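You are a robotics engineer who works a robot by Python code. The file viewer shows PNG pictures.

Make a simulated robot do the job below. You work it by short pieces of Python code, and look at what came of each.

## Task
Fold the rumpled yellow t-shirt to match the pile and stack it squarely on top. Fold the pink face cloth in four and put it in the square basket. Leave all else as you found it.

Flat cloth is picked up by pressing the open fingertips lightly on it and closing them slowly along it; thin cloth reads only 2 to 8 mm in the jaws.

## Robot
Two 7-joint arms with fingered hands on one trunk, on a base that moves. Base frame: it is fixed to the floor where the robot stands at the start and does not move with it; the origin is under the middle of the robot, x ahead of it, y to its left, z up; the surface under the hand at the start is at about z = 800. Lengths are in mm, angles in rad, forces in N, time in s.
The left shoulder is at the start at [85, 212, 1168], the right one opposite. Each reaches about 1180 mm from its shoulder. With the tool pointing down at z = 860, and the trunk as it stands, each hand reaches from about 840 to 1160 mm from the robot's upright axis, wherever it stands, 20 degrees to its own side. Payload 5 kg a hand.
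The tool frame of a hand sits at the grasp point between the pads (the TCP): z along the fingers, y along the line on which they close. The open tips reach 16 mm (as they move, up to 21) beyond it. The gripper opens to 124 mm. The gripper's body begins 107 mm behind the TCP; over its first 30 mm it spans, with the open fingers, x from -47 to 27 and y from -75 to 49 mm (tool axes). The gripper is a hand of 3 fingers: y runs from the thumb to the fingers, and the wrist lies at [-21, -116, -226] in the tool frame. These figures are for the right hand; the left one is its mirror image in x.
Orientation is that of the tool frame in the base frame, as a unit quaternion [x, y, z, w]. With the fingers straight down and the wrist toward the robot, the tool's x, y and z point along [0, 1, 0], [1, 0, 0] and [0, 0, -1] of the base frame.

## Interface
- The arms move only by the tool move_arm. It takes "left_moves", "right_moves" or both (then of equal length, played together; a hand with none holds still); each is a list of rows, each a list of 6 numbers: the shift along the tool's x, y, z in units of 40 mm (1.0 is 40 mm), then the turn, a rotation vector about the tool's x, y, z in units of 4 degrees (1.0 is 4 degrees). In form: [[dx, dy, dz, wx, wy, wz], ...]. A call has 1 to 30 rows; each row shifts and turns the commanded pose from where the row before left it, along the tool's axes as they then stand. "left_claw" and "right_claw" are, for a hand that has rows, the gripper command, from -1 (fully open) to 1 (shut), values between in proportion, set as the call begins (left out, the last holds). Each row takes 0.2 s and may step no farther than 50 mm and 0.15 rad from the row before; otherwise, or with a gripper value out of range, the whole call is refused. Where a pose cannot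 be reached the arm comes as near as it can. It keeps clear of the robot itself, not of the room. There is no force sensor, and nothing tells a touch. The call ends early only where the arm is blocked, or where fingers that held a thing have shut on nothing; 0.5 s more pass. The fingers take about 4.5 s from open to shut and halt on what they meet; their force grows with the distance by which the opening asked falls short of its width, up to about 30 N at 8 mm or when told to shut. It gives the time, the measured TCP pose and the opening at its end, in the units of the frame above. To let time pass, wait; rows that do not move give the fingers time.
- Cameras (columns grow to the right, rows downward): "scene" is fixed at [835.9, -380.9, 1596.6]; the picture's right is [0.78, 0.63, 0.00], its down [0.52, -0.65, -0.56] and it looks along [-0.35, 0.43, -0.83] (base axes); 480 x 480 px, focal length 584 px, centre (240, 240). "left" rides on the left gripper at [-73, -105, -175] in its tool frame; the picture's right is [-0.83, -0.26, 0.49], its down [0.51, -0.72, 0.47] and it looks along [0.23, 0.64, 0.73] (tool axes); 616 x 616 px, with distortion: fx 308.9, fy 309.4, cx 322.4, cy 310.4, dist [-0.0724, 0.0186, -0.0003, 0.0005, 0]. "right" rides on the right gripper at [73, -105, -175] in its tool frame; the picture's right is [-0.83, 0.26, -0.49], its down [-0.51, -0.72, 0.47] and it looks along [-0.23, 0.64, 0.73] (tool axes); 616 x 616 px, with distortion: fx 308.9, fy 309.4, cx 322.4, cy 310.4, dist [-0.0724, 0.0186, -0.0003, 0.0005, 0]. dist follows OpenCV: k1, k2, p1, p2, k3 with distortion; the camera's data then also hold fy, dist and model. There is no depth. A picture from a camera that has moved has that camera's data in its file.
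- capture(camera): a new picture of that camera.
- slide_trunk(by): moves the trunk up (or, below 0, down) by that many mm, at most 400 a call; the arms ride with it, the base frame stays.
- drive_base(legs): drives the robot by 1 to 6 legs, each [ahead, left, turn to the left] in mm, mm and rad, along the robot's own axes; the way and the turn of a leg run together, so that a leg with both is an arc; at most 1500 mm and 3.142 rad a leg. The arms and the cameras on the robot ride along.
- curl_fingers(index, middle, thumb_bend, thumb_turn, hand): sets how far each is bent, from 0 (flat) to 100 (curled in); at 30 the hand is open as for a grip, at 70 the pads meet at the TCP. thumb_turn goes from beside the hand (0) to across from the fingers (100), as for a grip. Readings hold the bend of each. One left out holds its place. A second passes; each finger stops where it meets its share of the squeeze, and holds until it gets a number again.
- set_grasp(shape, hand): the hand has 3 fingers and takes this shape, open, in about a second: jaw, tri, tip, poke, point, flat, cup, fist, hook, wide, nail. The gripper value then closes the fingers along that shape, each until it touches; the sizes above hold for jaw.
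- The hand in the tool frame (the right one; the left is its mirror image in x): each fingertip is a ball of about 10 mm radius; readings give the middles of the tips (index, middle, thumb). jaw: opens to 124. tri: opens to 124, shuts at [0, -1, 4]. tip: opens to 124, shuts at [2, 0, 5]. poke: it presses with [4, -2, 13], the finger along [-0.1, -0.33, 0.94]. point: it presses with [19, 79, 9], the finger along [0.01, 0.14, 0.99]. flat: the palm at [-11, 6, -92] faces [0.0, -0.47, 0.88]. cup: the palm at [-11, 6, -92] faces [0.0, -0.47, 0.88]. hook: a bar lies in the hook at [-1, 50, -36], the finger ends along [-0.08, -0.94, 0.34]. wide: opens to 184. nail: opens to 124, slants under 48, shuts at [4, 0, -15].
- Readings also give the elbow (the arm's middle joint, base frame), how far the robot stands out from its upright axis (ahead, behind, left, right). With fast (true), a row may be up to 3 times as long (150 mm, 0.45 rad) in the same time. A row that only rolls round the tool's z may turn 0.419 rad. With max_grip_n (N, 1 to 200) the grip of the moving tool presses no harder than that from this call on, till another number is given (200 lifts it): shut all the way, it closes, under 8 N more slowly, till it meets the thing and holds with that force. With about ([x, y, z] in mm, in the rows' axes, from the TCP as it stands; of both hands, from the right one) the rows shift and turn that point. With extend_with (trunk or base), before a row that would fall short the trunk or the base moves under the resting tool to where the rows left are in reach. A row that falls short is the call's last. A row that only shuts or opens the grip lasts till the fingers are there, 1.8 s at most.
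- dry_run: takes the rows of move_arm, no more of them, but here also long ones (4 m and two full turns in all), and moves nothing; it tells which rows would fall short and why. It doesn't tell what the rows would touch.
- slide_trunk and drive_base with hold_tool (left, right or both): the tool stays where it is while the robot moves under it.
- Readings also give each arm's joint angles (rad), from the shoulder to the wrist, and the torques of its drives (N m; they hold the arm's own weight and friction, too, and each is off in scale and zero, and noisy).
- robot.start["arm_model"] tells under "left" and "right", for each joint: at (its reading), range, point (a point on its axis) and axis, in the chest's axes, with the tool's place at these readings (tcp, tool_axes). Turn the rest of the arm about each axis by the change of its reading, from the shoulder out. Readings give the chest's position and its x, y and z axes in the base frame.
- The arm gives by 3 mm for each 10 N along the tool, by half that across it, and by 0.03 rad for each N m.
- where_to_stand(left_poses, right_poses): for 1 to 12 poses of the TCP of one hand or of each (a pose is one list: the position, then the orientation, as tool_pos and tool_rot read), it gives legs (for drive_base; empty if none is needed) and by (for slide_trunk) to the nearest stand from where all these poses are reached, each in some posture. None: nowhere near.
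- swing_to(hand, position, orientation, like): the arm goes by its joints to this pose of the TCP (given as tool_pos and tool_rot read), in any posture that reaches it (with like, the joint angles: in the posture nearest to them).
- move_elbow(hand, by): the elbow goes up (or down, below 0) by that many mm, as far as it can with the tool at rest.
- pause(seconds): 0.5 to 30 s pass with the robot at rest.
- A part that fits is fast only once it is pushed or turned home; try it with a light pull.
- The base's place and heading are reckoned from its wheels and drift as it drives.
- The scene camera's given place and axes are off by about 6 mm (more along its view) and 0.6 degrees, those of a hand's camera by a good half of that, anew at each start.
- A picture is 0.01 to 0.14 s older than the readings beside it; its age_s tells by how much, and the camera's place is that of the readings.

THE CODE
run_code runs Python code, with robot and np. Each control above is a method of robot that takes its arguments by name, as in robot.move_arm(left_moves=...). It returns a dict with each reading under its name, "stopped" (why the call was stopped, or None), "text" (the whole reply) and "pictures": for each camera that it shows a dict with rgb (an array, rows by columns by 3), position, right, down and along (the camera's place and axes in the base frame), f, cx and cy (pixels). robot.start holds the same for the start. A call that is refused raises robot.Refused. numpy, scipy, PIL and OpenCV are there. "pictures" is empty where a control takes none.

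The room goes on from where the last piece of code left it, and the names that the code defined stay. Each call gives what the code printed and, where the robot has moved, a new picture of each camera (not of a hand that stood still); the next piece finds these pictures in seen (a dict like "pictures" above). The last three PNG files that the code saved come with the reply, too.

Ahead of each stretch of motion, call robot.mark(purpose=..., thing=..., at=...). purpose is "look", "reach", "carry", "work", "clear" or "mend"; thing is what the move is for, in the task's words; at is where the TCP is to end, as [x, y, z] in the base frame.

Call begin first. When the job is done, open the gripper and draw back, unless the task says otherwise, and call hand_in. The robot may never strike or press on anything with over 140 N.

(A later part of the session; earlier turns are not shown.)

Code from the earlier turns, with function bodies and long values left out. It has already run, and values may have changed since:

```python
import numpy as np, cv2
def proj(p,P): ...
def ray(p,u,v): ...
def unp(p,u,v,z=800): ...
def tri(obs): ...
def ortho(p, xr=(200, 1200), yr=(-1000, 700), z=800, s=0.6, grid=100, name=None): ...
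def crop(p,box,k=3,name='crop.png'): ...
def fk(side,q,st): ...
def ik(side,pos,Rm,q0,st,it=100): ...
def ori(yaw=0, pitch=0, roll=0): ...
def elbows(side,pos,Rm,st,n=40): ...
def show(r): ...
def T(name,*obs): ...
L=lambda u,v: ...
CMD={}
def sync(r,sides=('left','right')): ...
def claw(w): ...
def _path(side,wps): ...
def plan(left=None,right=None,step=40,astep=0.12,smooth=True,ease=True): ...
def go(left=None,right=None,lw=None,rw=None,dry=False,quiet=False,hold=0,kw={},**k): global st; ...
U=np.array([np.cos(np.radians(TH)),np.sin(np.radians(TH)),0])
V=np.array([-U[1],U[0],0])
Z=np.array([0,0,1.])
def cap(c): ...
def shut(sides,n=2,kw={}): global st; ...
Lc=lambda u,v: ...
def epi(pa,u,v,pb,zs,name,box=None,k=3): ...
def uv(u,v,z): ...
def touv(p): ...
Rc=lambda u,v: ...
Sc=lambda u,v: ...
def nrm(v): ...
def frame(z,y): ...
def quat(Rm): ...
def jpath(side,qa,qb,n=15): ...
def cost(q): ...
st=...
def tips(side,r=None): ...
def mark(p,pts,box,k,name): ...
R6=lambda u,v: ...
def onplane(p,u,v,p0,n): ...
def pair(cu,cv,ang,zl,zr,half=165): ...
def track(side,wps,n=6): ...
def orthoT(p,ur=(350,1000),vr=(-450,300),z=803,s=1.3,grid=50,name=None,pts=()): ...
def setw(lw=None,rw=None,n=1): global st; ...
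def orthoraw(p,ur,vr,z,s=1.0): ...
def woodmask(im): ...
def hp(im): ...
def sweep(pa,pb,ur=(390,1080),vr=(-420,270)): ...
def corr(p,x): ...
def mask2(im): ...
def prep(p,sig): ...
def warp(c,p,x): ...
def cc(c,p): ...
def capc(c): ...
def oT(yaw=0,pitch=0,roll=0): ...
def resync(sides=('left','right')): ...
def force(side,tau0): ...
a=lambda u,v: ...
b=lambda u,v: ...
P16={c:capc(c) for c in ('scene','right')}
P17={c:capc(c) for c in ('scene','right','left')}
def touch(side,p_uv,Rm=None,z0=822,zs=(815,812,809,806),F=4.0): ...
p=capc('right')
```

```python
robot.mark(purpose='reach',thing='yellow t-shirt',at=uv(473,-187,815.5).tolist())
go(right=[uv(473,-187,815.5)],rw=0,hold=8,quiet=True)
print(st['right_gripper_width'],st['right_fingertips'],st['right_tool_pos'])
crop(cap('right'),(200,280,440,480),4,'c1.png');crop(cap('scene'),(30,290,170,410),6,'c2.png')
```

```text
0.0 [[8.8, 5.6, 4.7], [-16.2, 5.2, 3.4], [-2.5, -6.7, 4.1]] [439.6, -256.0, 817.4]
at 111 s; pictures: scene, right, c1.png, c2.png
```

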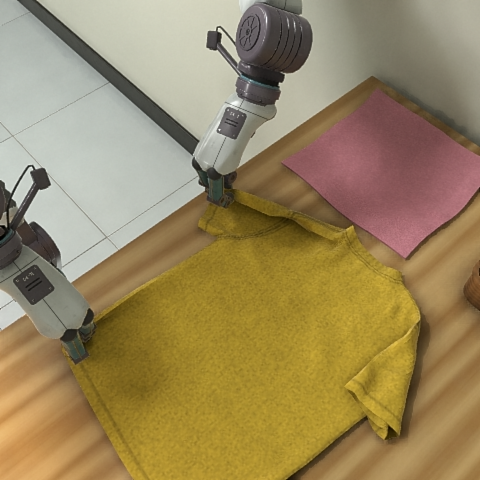

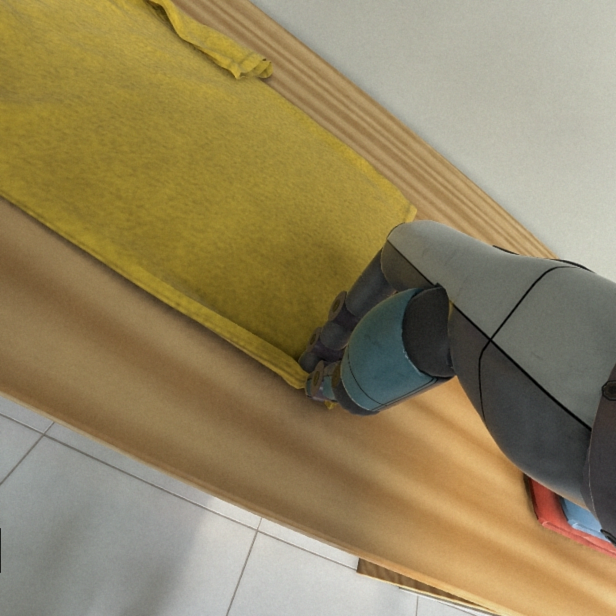

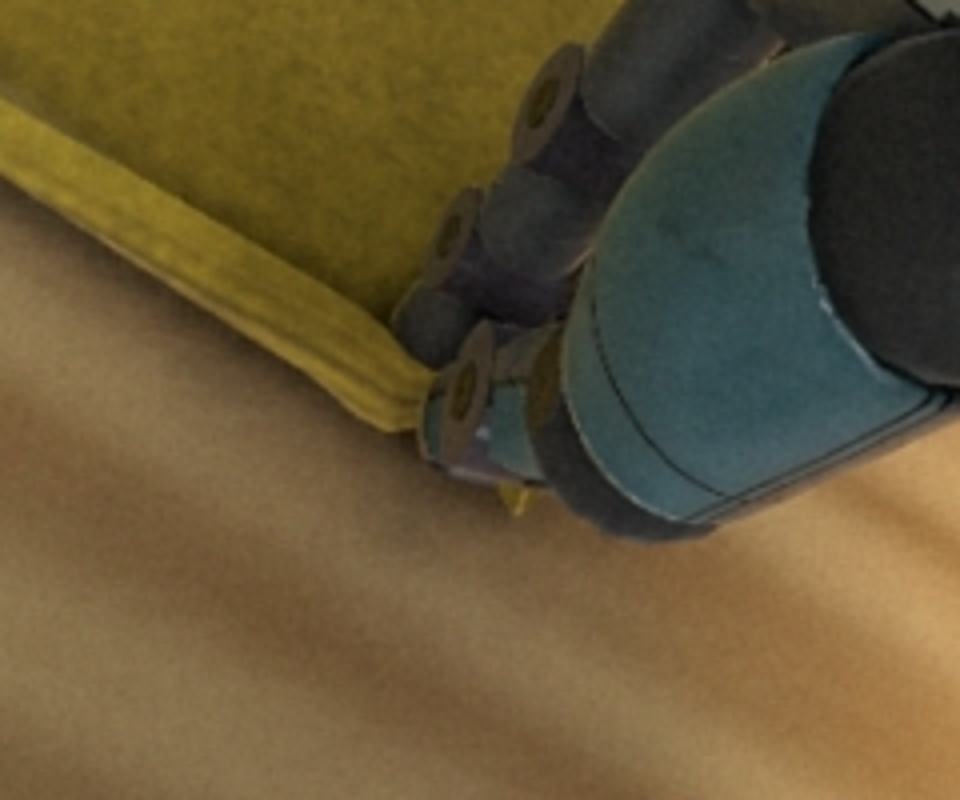

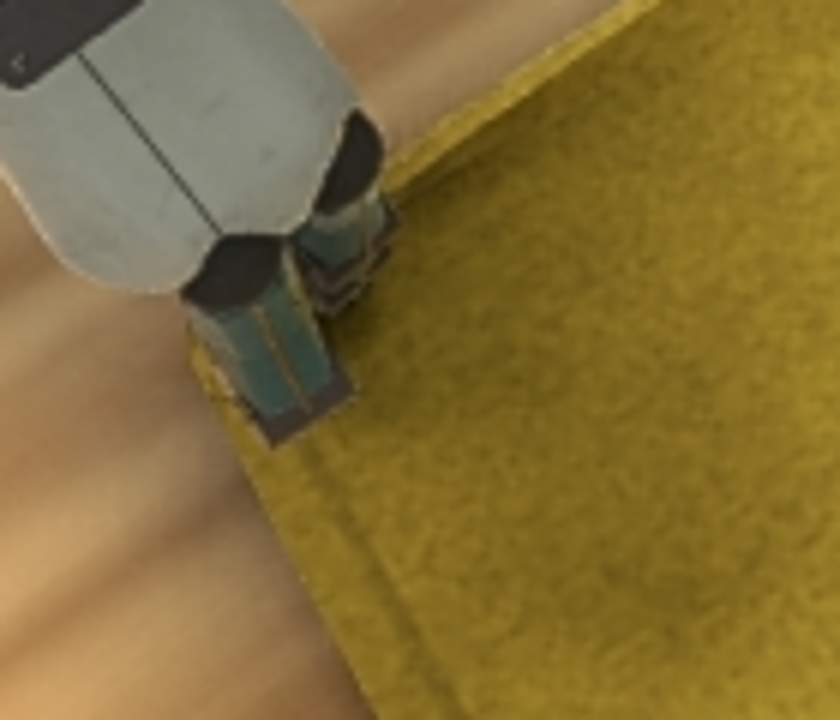

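```python
P18={c:capc(c) for c in ('scene','right')}
orthoT(P18['scene'],z=804,name='c1.png');orthoT(P18['right'],z=805,name='c2.png')
```

```text
at 114 s; pictures: c1.png, c2.png
```

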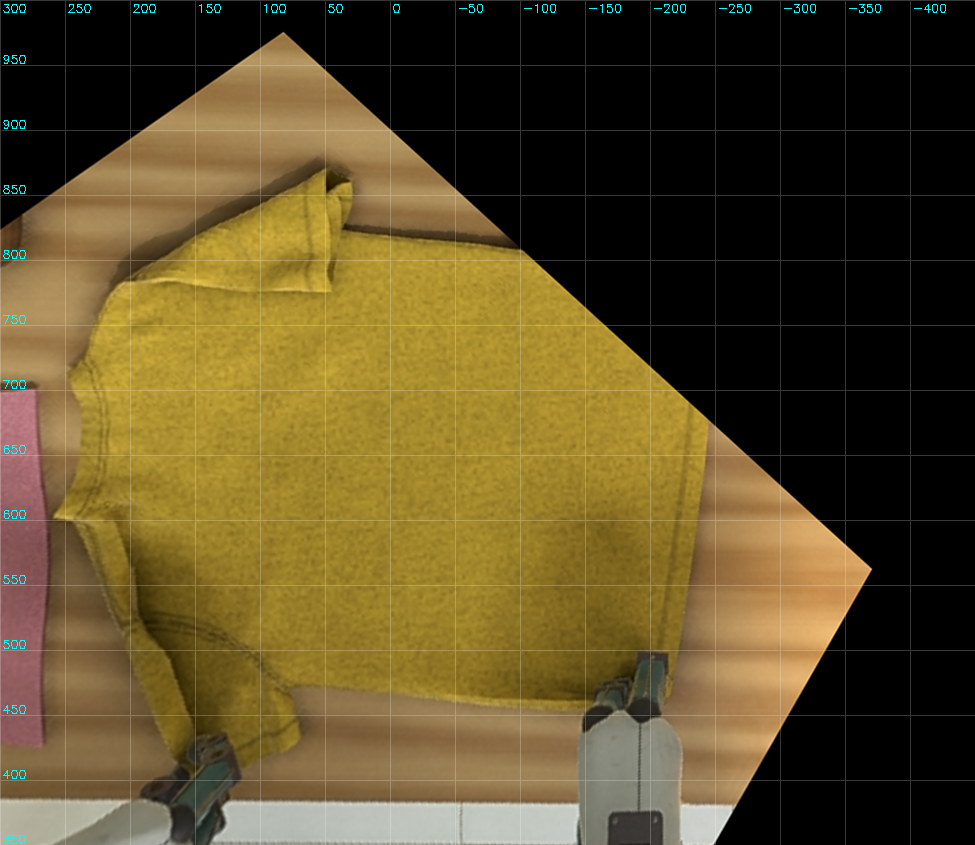

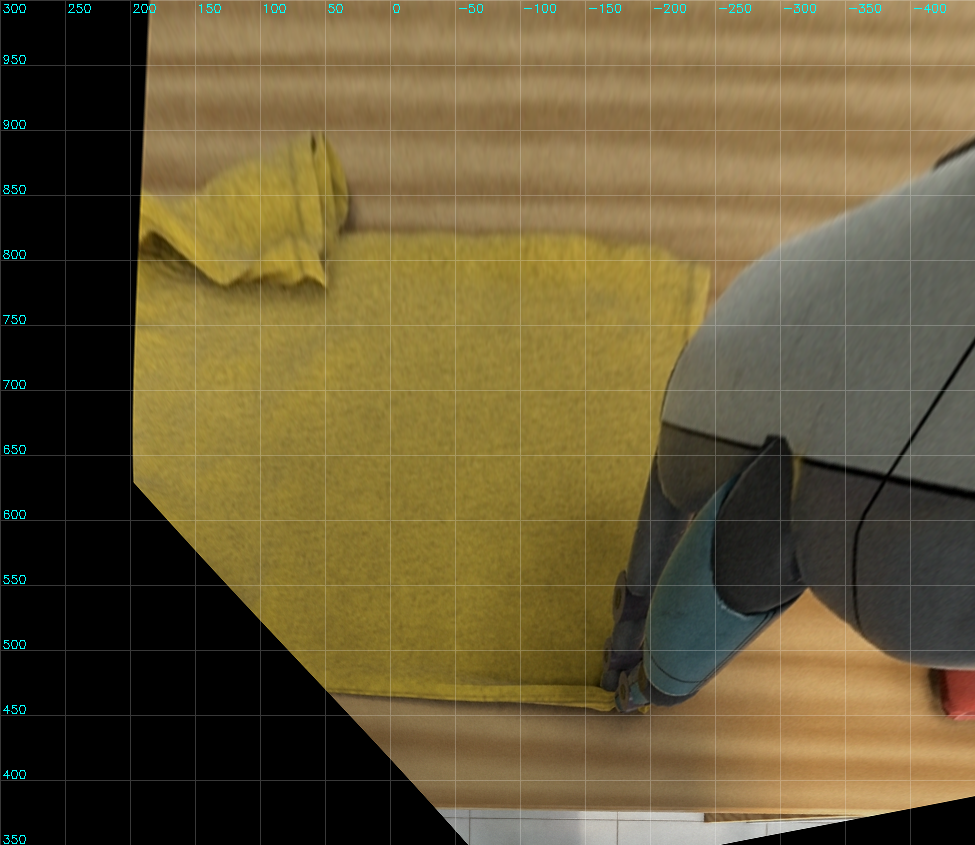

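```python
Lp=[(uv(452,133,885),oT(-50,0,-10)),(uv(516,126,925),oT(-20,0,-20)),(uv(596,118,918),oT(10,-5,-20)),(uv(650,112,872),oT(30,-10,-10)),(uv(670,109,832),oT(40,-15,0))]
Rp=[(uv(482,-188,846),oT(0,0)),(uv(510,-190,864),oT(0,0)),(uv(545,-193,862),oT(0,-5)),(uv(568,-195,845),oT(0,-10)),(uv(577,-196,828),oT(0,-12))]
print(oT(-20,0,-20)[:,2]@np.array([U,V,Z]).T)
go(Lp,Rp,dry=True);track('left',Lp);track('right',Rp)
```

```text
[-0.12 -0.32 -0.94]
19 rows: every row is in reach
left fingertips at the last pose, as now bent (base frame): [[686.0, 0.0, 826.0], [673.0, 18.0, 826.0], [669.0, 0.0, 831.0]]
right fingertips at the last pose, as now bent (base frame): [[545.0, -273.0, 821.0], [543.0, -298.0, 822.0], [532.0, -282.0, 825.0]]
left 0 [ 0.72  1.52 -0.81  2.11  1.77 -0.66 -0.49] elbow [  70.  472. 1267.] wrist [ 424.  260. 1103.]
left 1 [ 0.77  1.5  -0.78  2.11  1.52 -0.58  0.26] elbow [  76.  471. 1262.] wrist [ 440.  257. 1130.]
left 2 [ 0.84  1.3  -0.74  2.09  0.95 -0.9   1.11] elbow [ 123.  450. 1182.] wrist [ 483.  197. 1132.]
left 3 [ 0.97  1.04 -0.8   1.95  0.72 -1.34  1.36] elbow [ 201.  394. 1099.] wrist [ 554.  126. 1107.]
left 4 [ 1.06  0.89 -0.87  1.78  0.69 -1.56  1.38] elbow [ 255.  348. 1070.] wrist [ 615.   91. 1080.]
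right 0 [ 1.51  0.55 -1.75  2.24  0.4  -1.62  1.76] elbow [ 415. -647. 1122.] wrist [ 366. -209. 1071.]
right 1 [ 1.55  0.56 -1.72  2.22  0.46 -1.59  1.72] elbow [ 419. -651. 1138.] wrist [ 394. -211. 1089.]
right 2 [ 1.57  0.56 -1.67  2.11  0.59 -1.5   1.63] elbow [ 423. -653. 1150.] wrist [ 449. -214. 1097.]
right 3 [ 1.57  0.55 -1.66  2.01  0.7  -1.44  1.55] elbow [ 425. -650. 1150.] wrist [ 493. -216. 1087.]
right 4 [ 1.56  0.54 -1.66  1.95  0.73 -1.4   1.52] elbow [ 425. -646. 1145.] wrist [ 511. -217. 1073.]
at 117 s; pictures: scene
```

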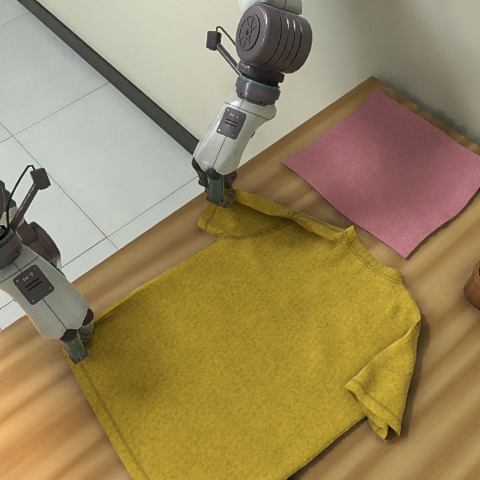

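```python
robot.mark(purpose='work',thing='yellow t-shirt',at=Lp[-1][0].tolist())
go(Lp,Rp,step=22,astep=0.11)
P19={c:capc(c) for c in ('scene','right','left')}
orthoT(P19['scene'],z=808,name='c1.png');orthoT(P19['right'],z=808,name='c2.png');orthoT(P19['left'],z=808,name='c3.png')
```

```text
left err [0.9 0.1 0.1] [-0.2 -0.  -0. ]
right err [ 0.5  0.5 -0.2] [0.1 0.2 0.1]
left pos [679.7, 5.3, 832.1] z [-0.22 -0.14 -0.97] y [ 0.83  0.5  -0.26] w 0.0 elb [305.7, 306.9, 1072.0] q [ 1.07  0.89 -0.88  1.78  0.69 -1.55  1.38]
right pos [540.7, -281.5, 827.8] z [-0.21  0.03 -0.98] y [ 0.97 -0.15 -0.21] w 0.0 elb [320.8, -702.9, 1143.1] q [ 1.56  0.55 -1.65  1.95  0.73 -1.4   1.51]
stopped None clock 121.3 chest [-23.0, -215.0, 1310.0] base [-58.9, -209.9, -0.151]
at 121 s; pictures: scene, right, left, c1.png, c2.png, c3.png
```

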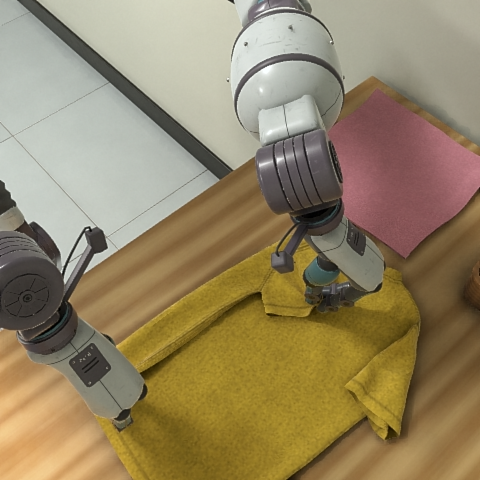

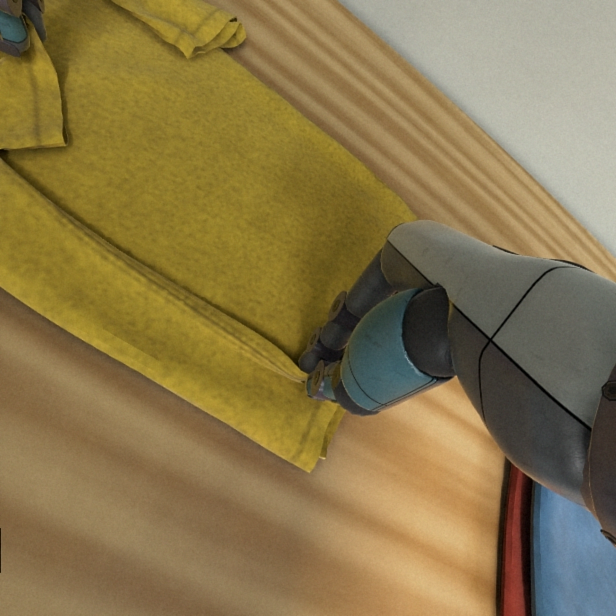

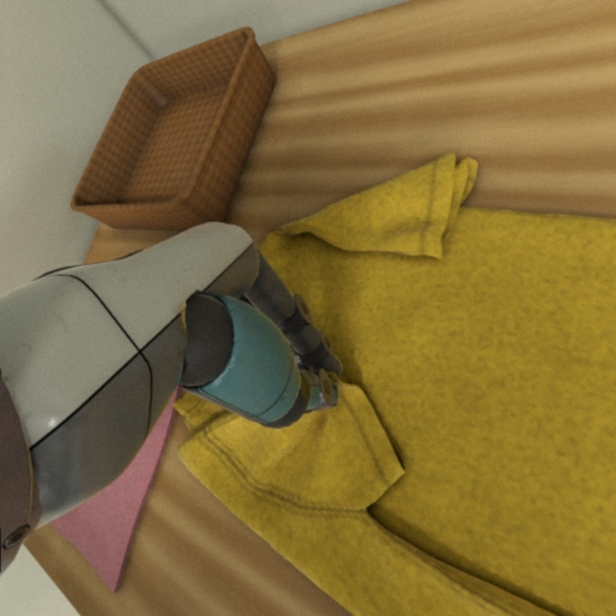

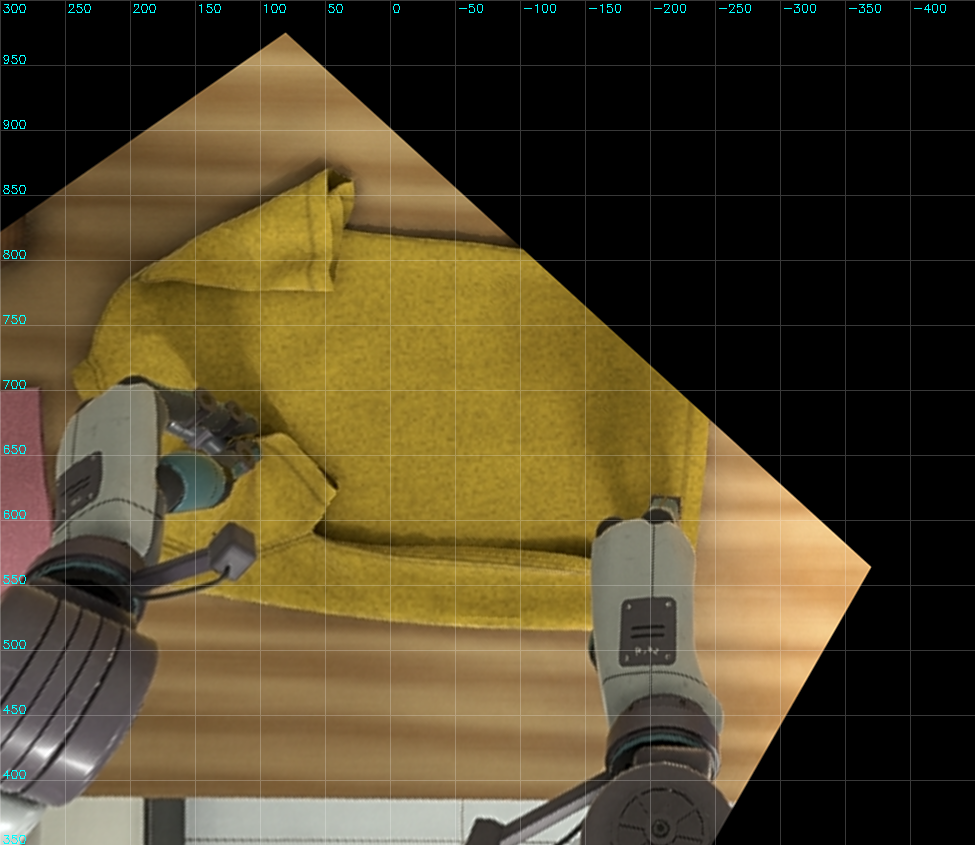

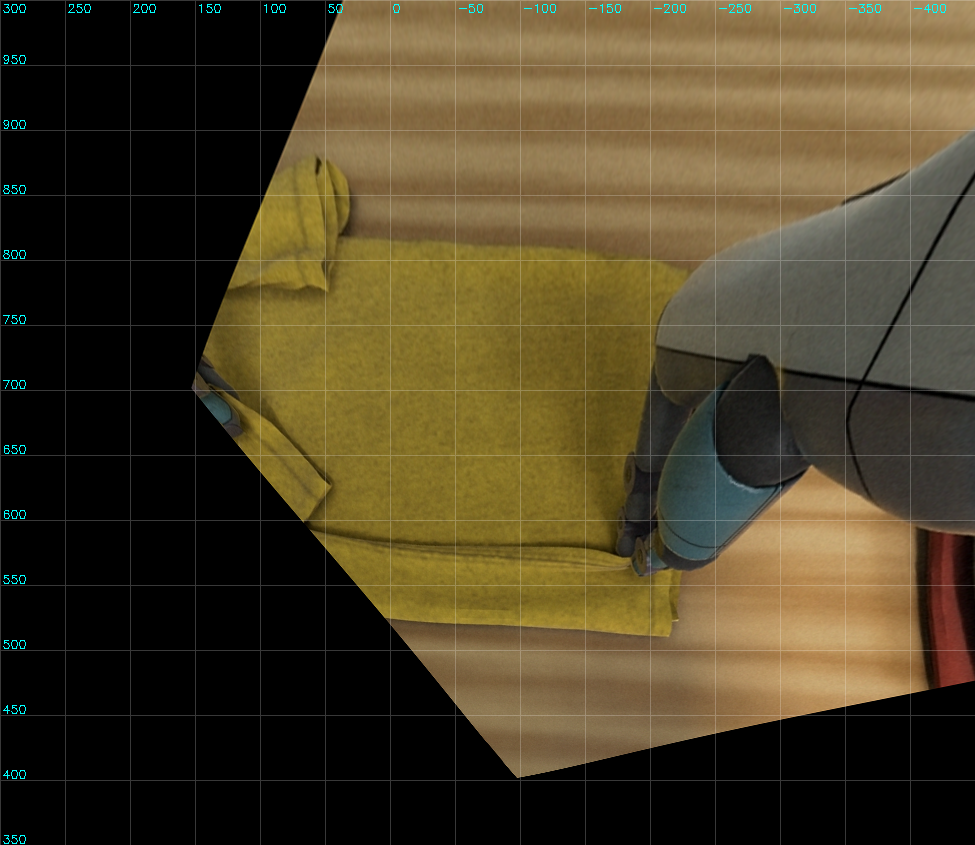

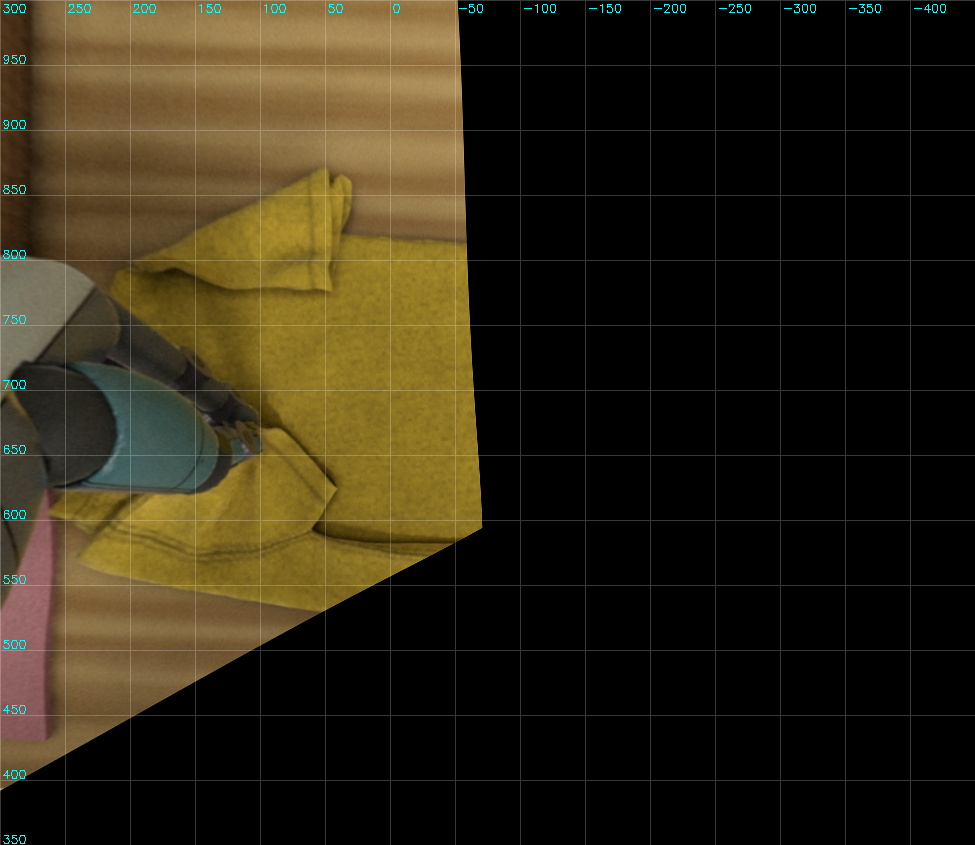

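```python
robot.mark(purpose='work',thing='yellow t-shirt',at=uv(684,106,830).tolist())
go([uv(684,106,830)],[uv(600,-198,827)],step=10,quiet=True)
P20={c:capc(c) for c in ('scene','right','left')}
orthoT(P20['right'],z=808,name='c2.png');orthoT(P20['left'],z=808,name='c3.png')
```

```text
at 122 s; pictures: scene, right, left, c2.png, c3.png
```

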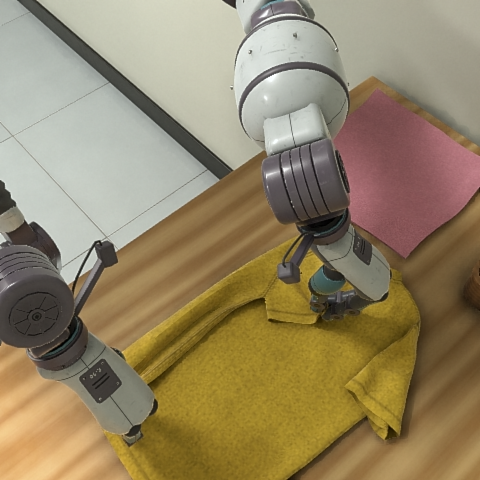

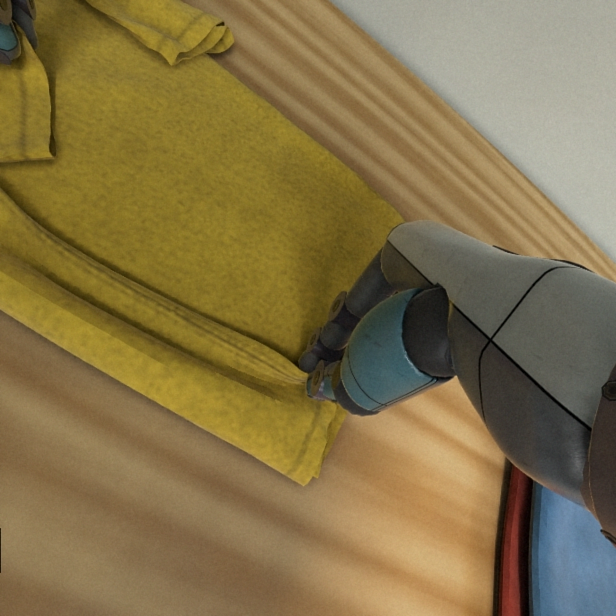

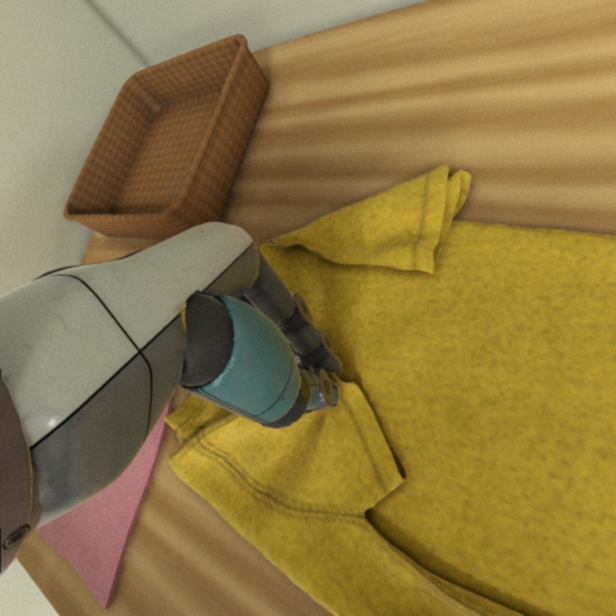

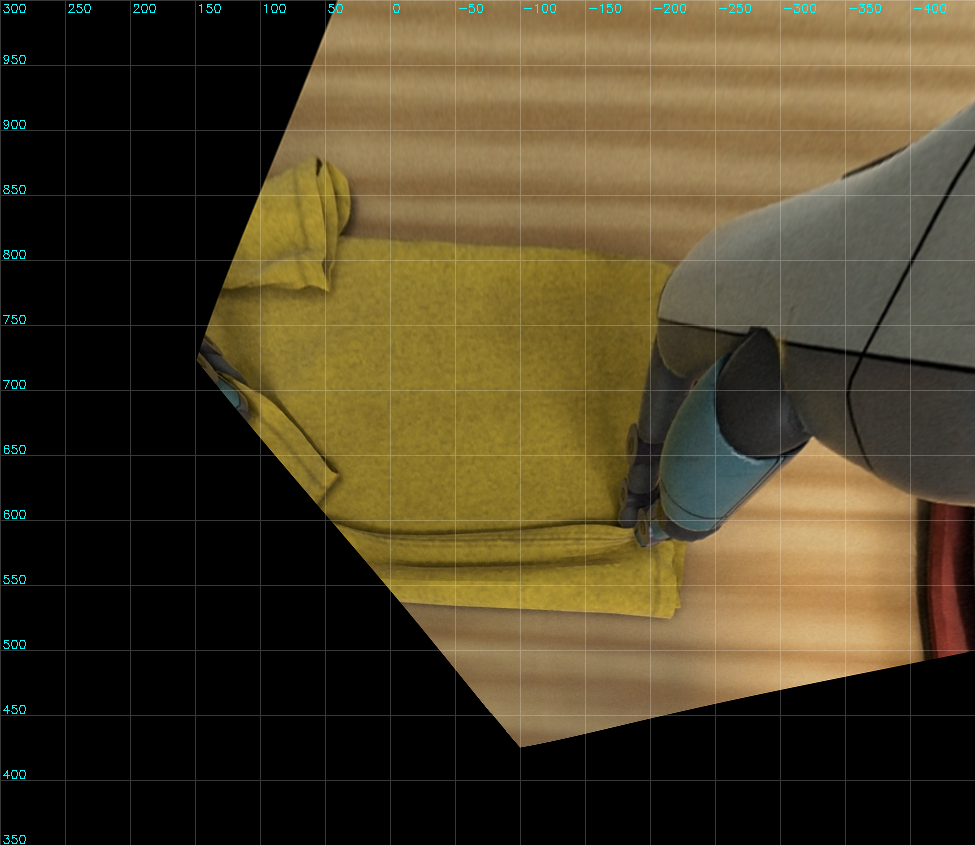

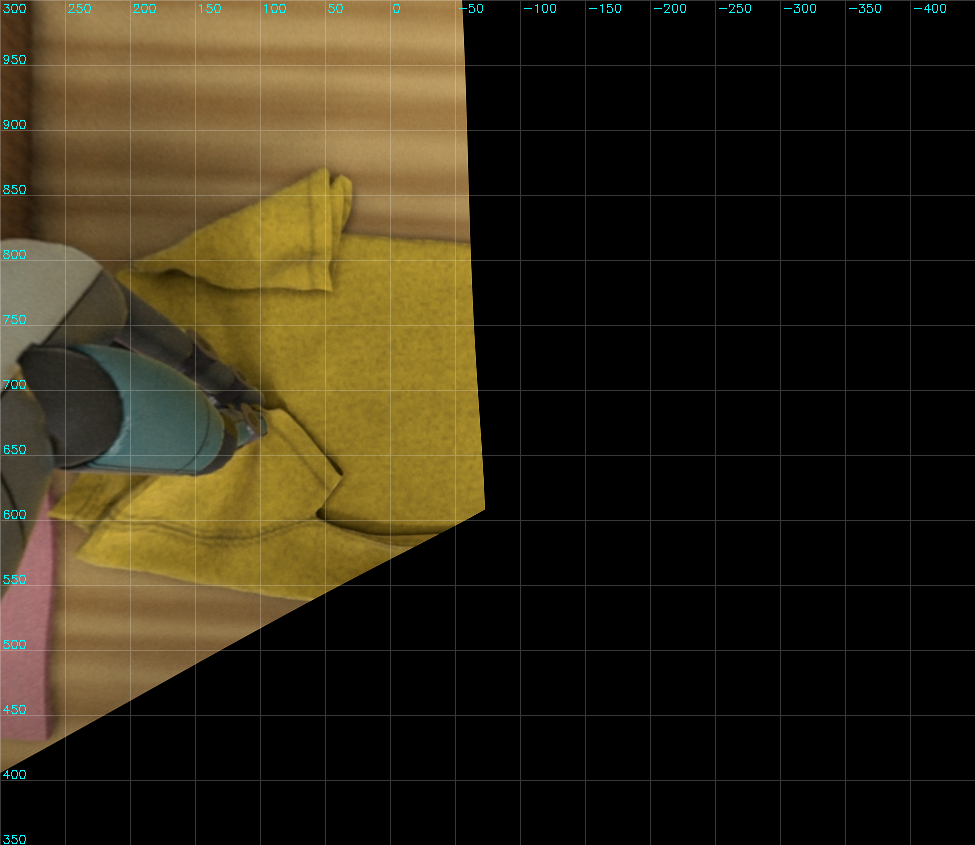

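```python
robot.mark(purpose='reach',thing='yellow t-shirt',at=uv(786,62,820).tolist())
setw(26,26);resync()
Lp=[(uv(684,104,868),oT(35,-10)),(uv(745,80,885),oT(15,0)),(uv(786,62,860),oT(0,0))]
Rp=[(uv(602,-198,866),oT(0,-8)),(uv(700,-210,885),oT(0,0)),(uv(778,-217,856),oT(-3,0))]
go(Lp,Rp,lw=30,rw=32,step=32)
P21={c:capc(c) for c in ('scene','right','left')}
orthoT(P21['right'],(640,900),(-320,-60),805,3.5,20,'c2.png',[touv(t) for t in tips('right')]);orthoT(P21['left'],(660,920),(-60,200),808,3.5,20,'c3.png',[touv(t) for t in tips('left')])
```

```text
left err [-0.4 -0.3  0.8] [-0.  -0.2  0. ]
right err [ 0.1  0.1 -0.4] [0.1 0.1 0.2]
left pos [785.8, -59.3, 860.8] z [ 0. -0. -1.] y [ 0.99 -0.15  0.  ] w 31.0 elb [347.1, 277.9, 1088.0] q [ 1.21  0.83 -0.99  1.64  0.68 -1.1   0.76]
right pos [735.7, -333.4, 855.6] z [-0.  0. -1.] y [ 0.98 -0.2  -0.  ] w 33.7 elb [352.1, -674.0, 1168.1] q [ 1.63  0.47 -1.62  1.58  0.65 -1.2   1.37]
stopped None clock 125.8 chest [-23.1, -214.9, 1309.7] base [-58.8, -209.9, -0.151]
at 126 s; pictures: scene, right, left, c2.png, c3.png
```

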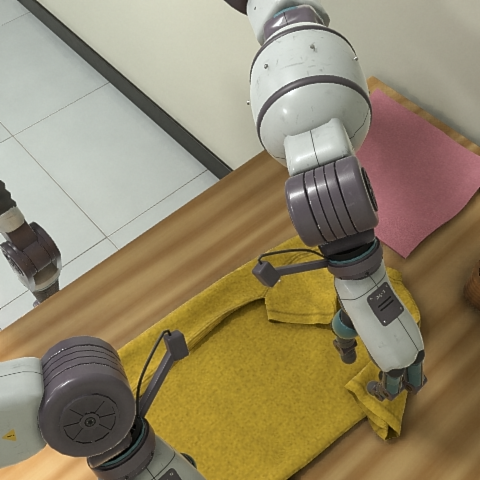

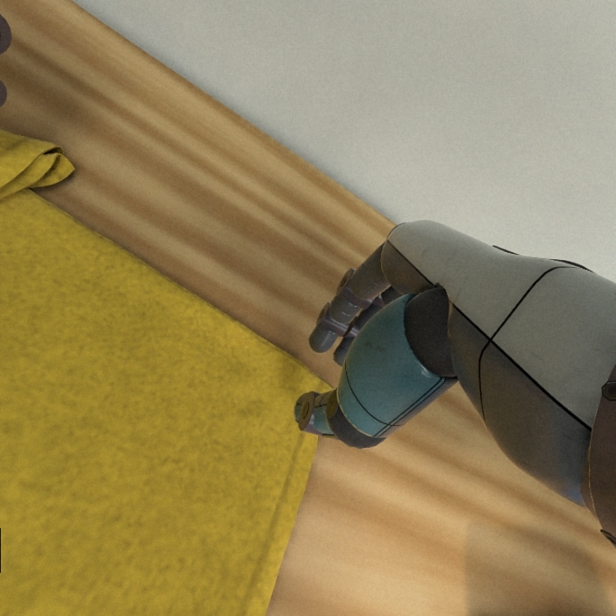

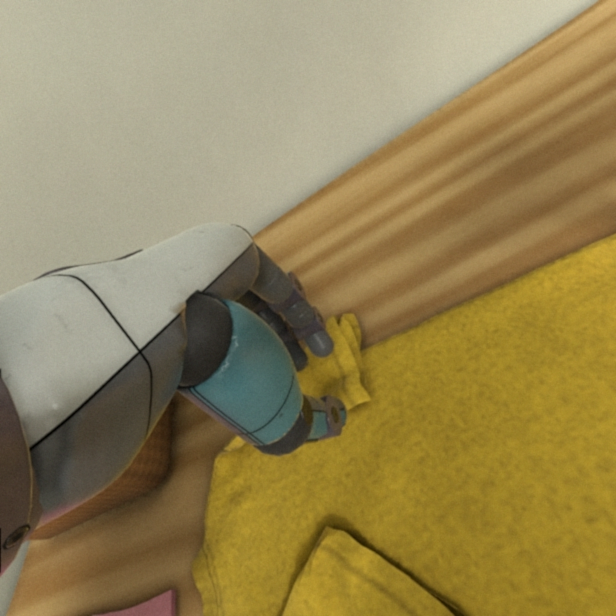

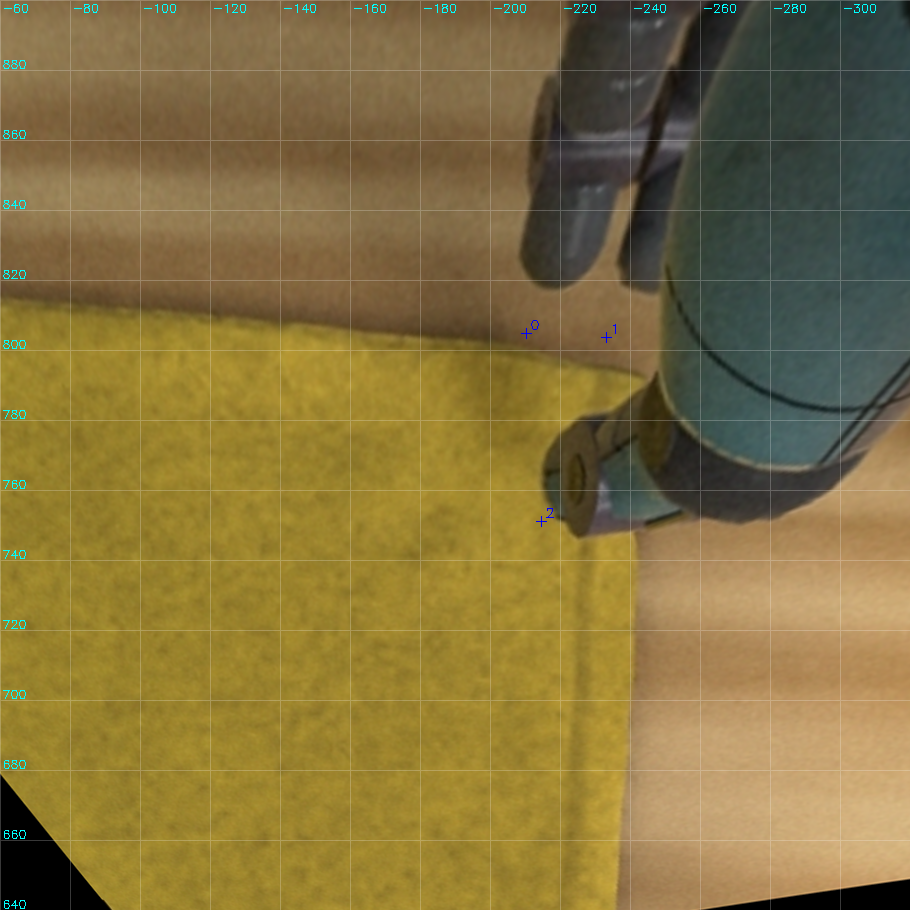

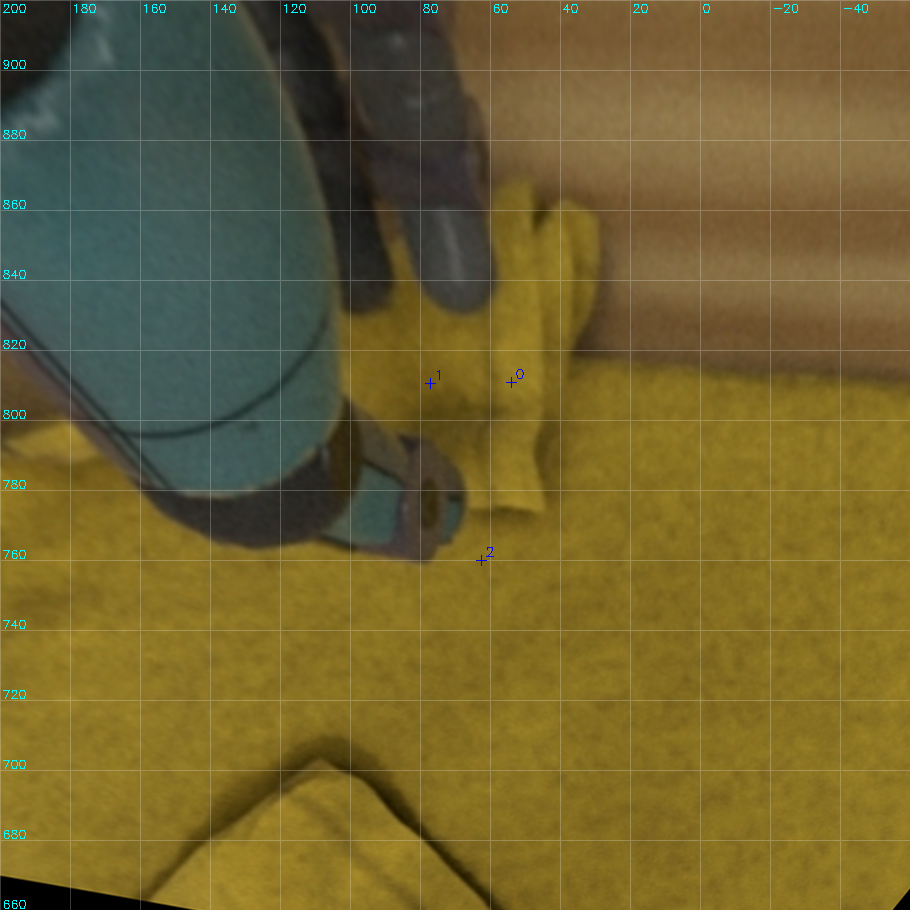

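```python
crop(P20['left'],(380,150,490,290),6,'c1.png');crop(P21['left'],(300,300,410,440),6,'c2.png')
for n,o in [('corner',((P20['left'],432,272),(P21['left'],370,400))),('apex',((P20['left'],447,166),(P21['left'],336,318))),('armpit',((P20['left'],455,221),(P21['left'],362,349)))]:
    X,e=tri(o);print(n,touv(X).round(),e)
```

```text
corner [778.  46. 802.] [1.5, 1.5]
apex [870.  49. 804.] [2.3, 2.3]
armpit [822.  36. 803.] [0.3, 0.3]
at 126 s; pictures: c1.png, c2.png
```

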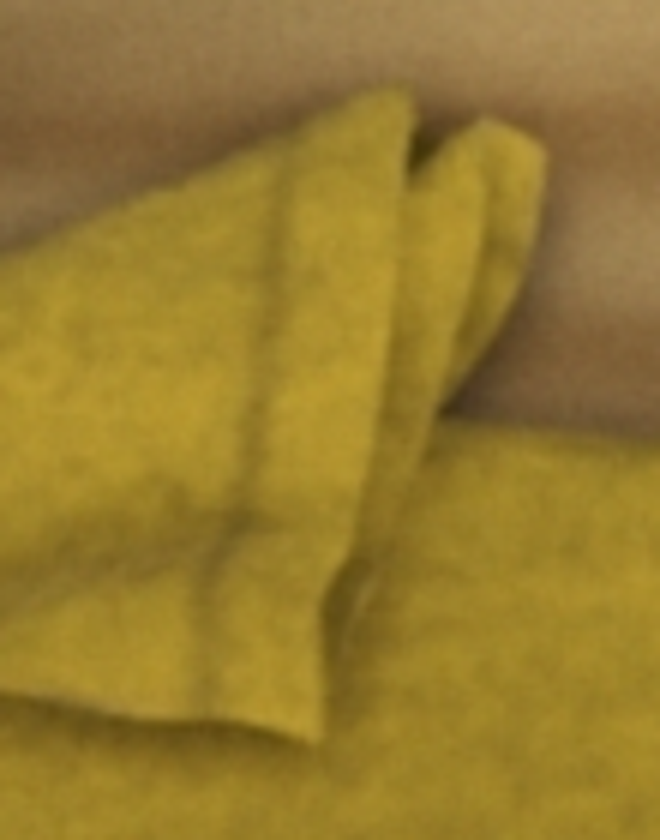

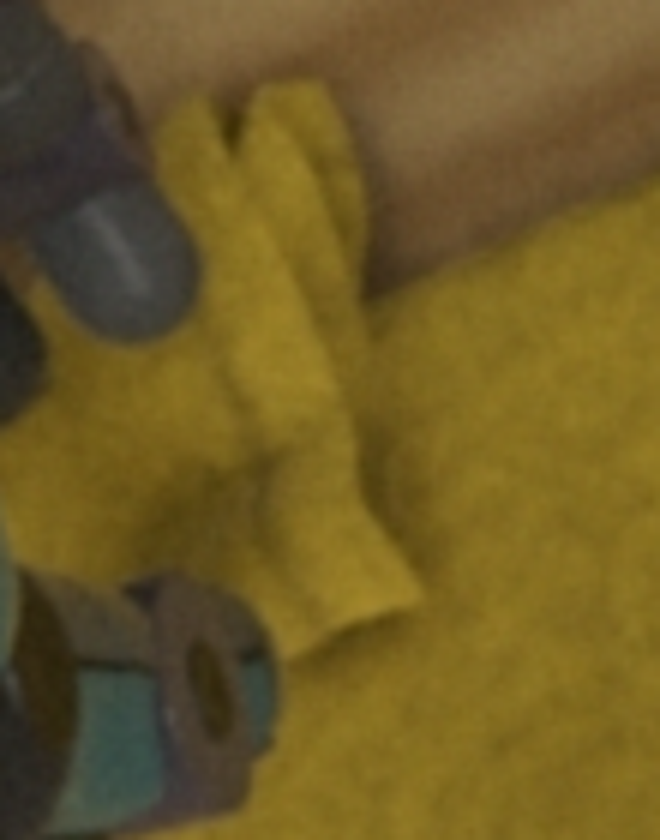

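```python
resync()
def touch2(L_,R_,z0=826,zl=(816,813,810),zr=(817,814,811),F=3.0):
    tau={s:np.array(st[s+'_joint torques']) for s in ('left','right')};done={'left':L_ is None,'right':R_ is None};P={'left':L_,'right':R_};zs={'left':zl,'right':zr}
    off={s:st[s+'_tool_pos'][2]-CMD[s][0][2] for s in P}
    for i in range(len(zl)):
        a={s:[uv(P[s][0],P[s][1],zs[s][i])] for s in P if not done[s]}
        if not a: break
        go(**a,quiet=True)
        for s in a:
            f=force(s,tau[s]);e=st[s+'_tool_pos'][2]-zs[s][i]-off[s];print(s,zs[s][i],touv(st[s+'_tool_pos']).round(1),round(e,1),f.round(1))
            if f[2]>F and e>0.7 or e>2: done[s]=True
robot.mark(purpose='reach',thing='yellow t-shirt',at=uv(850,64,815).tolist())
go([(uv(835,64,858),oT(20,-3)),(uv(850,64,830),oT(25,-4))],[(uv(782,-220,845),oT(-4,0)),(uv(784,-221,828),oT(-4,-1))],lw=33,step=20,quiet=True)
touch2((850,64),(784,-221))
P22={c:capc(c) for c in ('right','left')}
crop(P22['left'],(220,280,440,480),4,'c1.png');crop(P22['right'],(200,280,440,480),4,'c2.png')
```

```text
left 816 [850.2  64.1 814.8] -0.8 [-0.2 -0.1 -1.1]
right 817 [ 784.6 -221.1  819.3] 2.1 [-0.1  0.6  3.6]
left 813 [850.2  64.  814. ] 1.4 [2.4 0.3 2.2]
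left 810 [850.3  64.6 814. ] 4.4 [0.3 1.8 8.3]
at 129 s; pictures: scene, right, left, c1.png, c2.png
```

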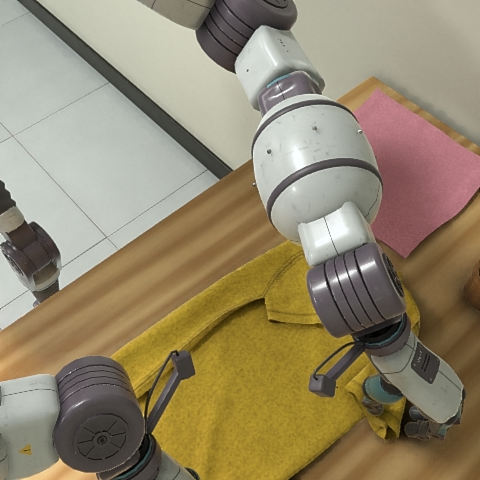

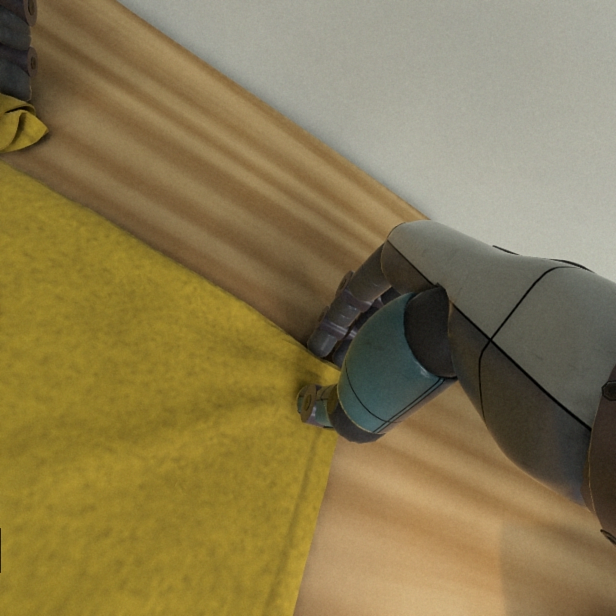

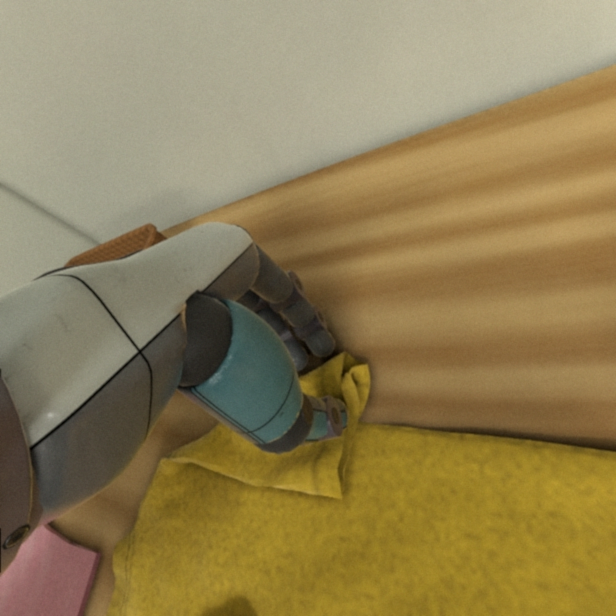

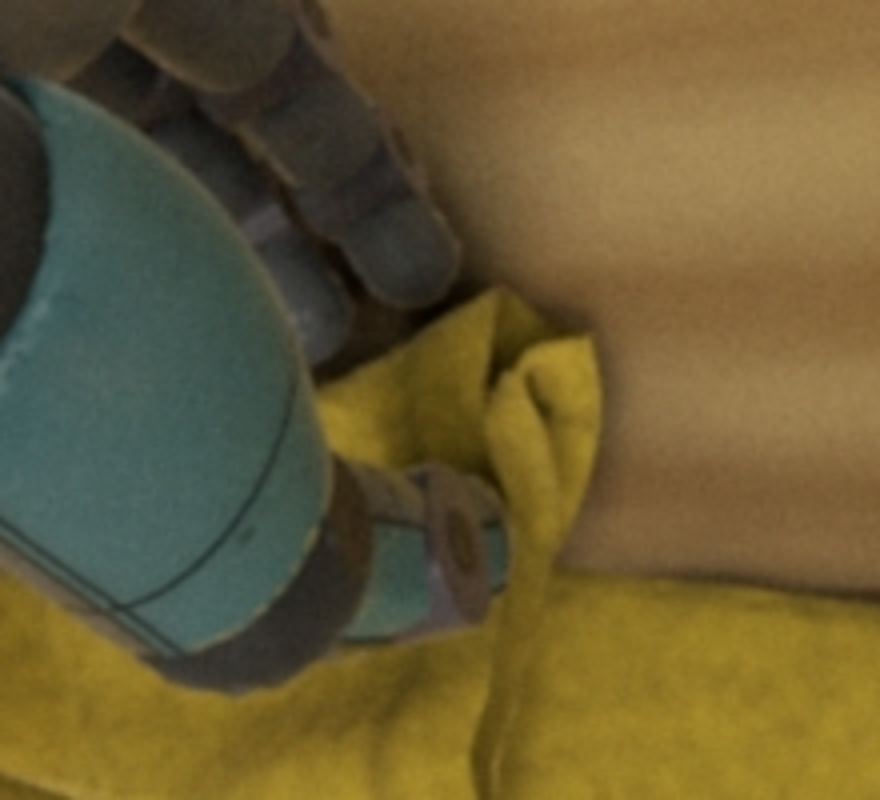

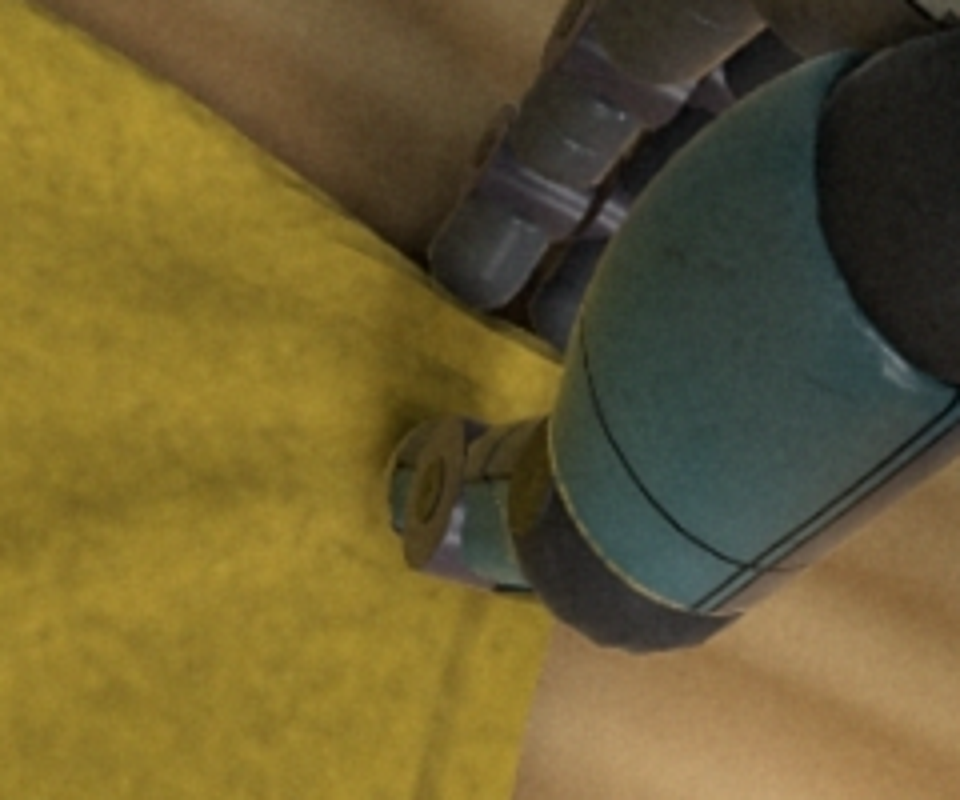

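```python
print(st['left_gripper_width'],st['right_gripper_width'],st['right_fingertips'])
robot.mark(purpose='reach',thing='yellow t-shirt',at=uv(847,63,812).tolist())
go([uv(847,63,812)],[uv(783,-221,816.5)],lw=0,rw=0,hold=8,quiet=True)
print(st['left_fingertips'],st['right_fingertips'],st['left_tool_pos'],st['right_tool_pos'])
P23={c:capc(c) for c in ('right','left','scene')}
orthoT(P23['right'],z=806,name='c1.png');orthoT(P23['left'],z=806,name='c2.png');orthoT(P23['scene'],z=806,name='c3.png')
```

```text
30.7 27.4 [[8.0, 22.1, 3.6], [-15.2, 22.7, 4.6], [0.1, -21.0, 3.2]]
[[-16.3, 3.7, 3.6], [16.7, 2.6, 5.8], [0.0, -8.2, 4.5]] [[11.1, 10.8, 4.5], [-15.0, 7.7, 3.2], [2.1, -5.8, 0.4]] [846.3, -67.8, 813.9] [739.8, -339.2, 818.7]
at 132 s; pictures: scene, right, left, c1.png, c2.png, c3.png
```

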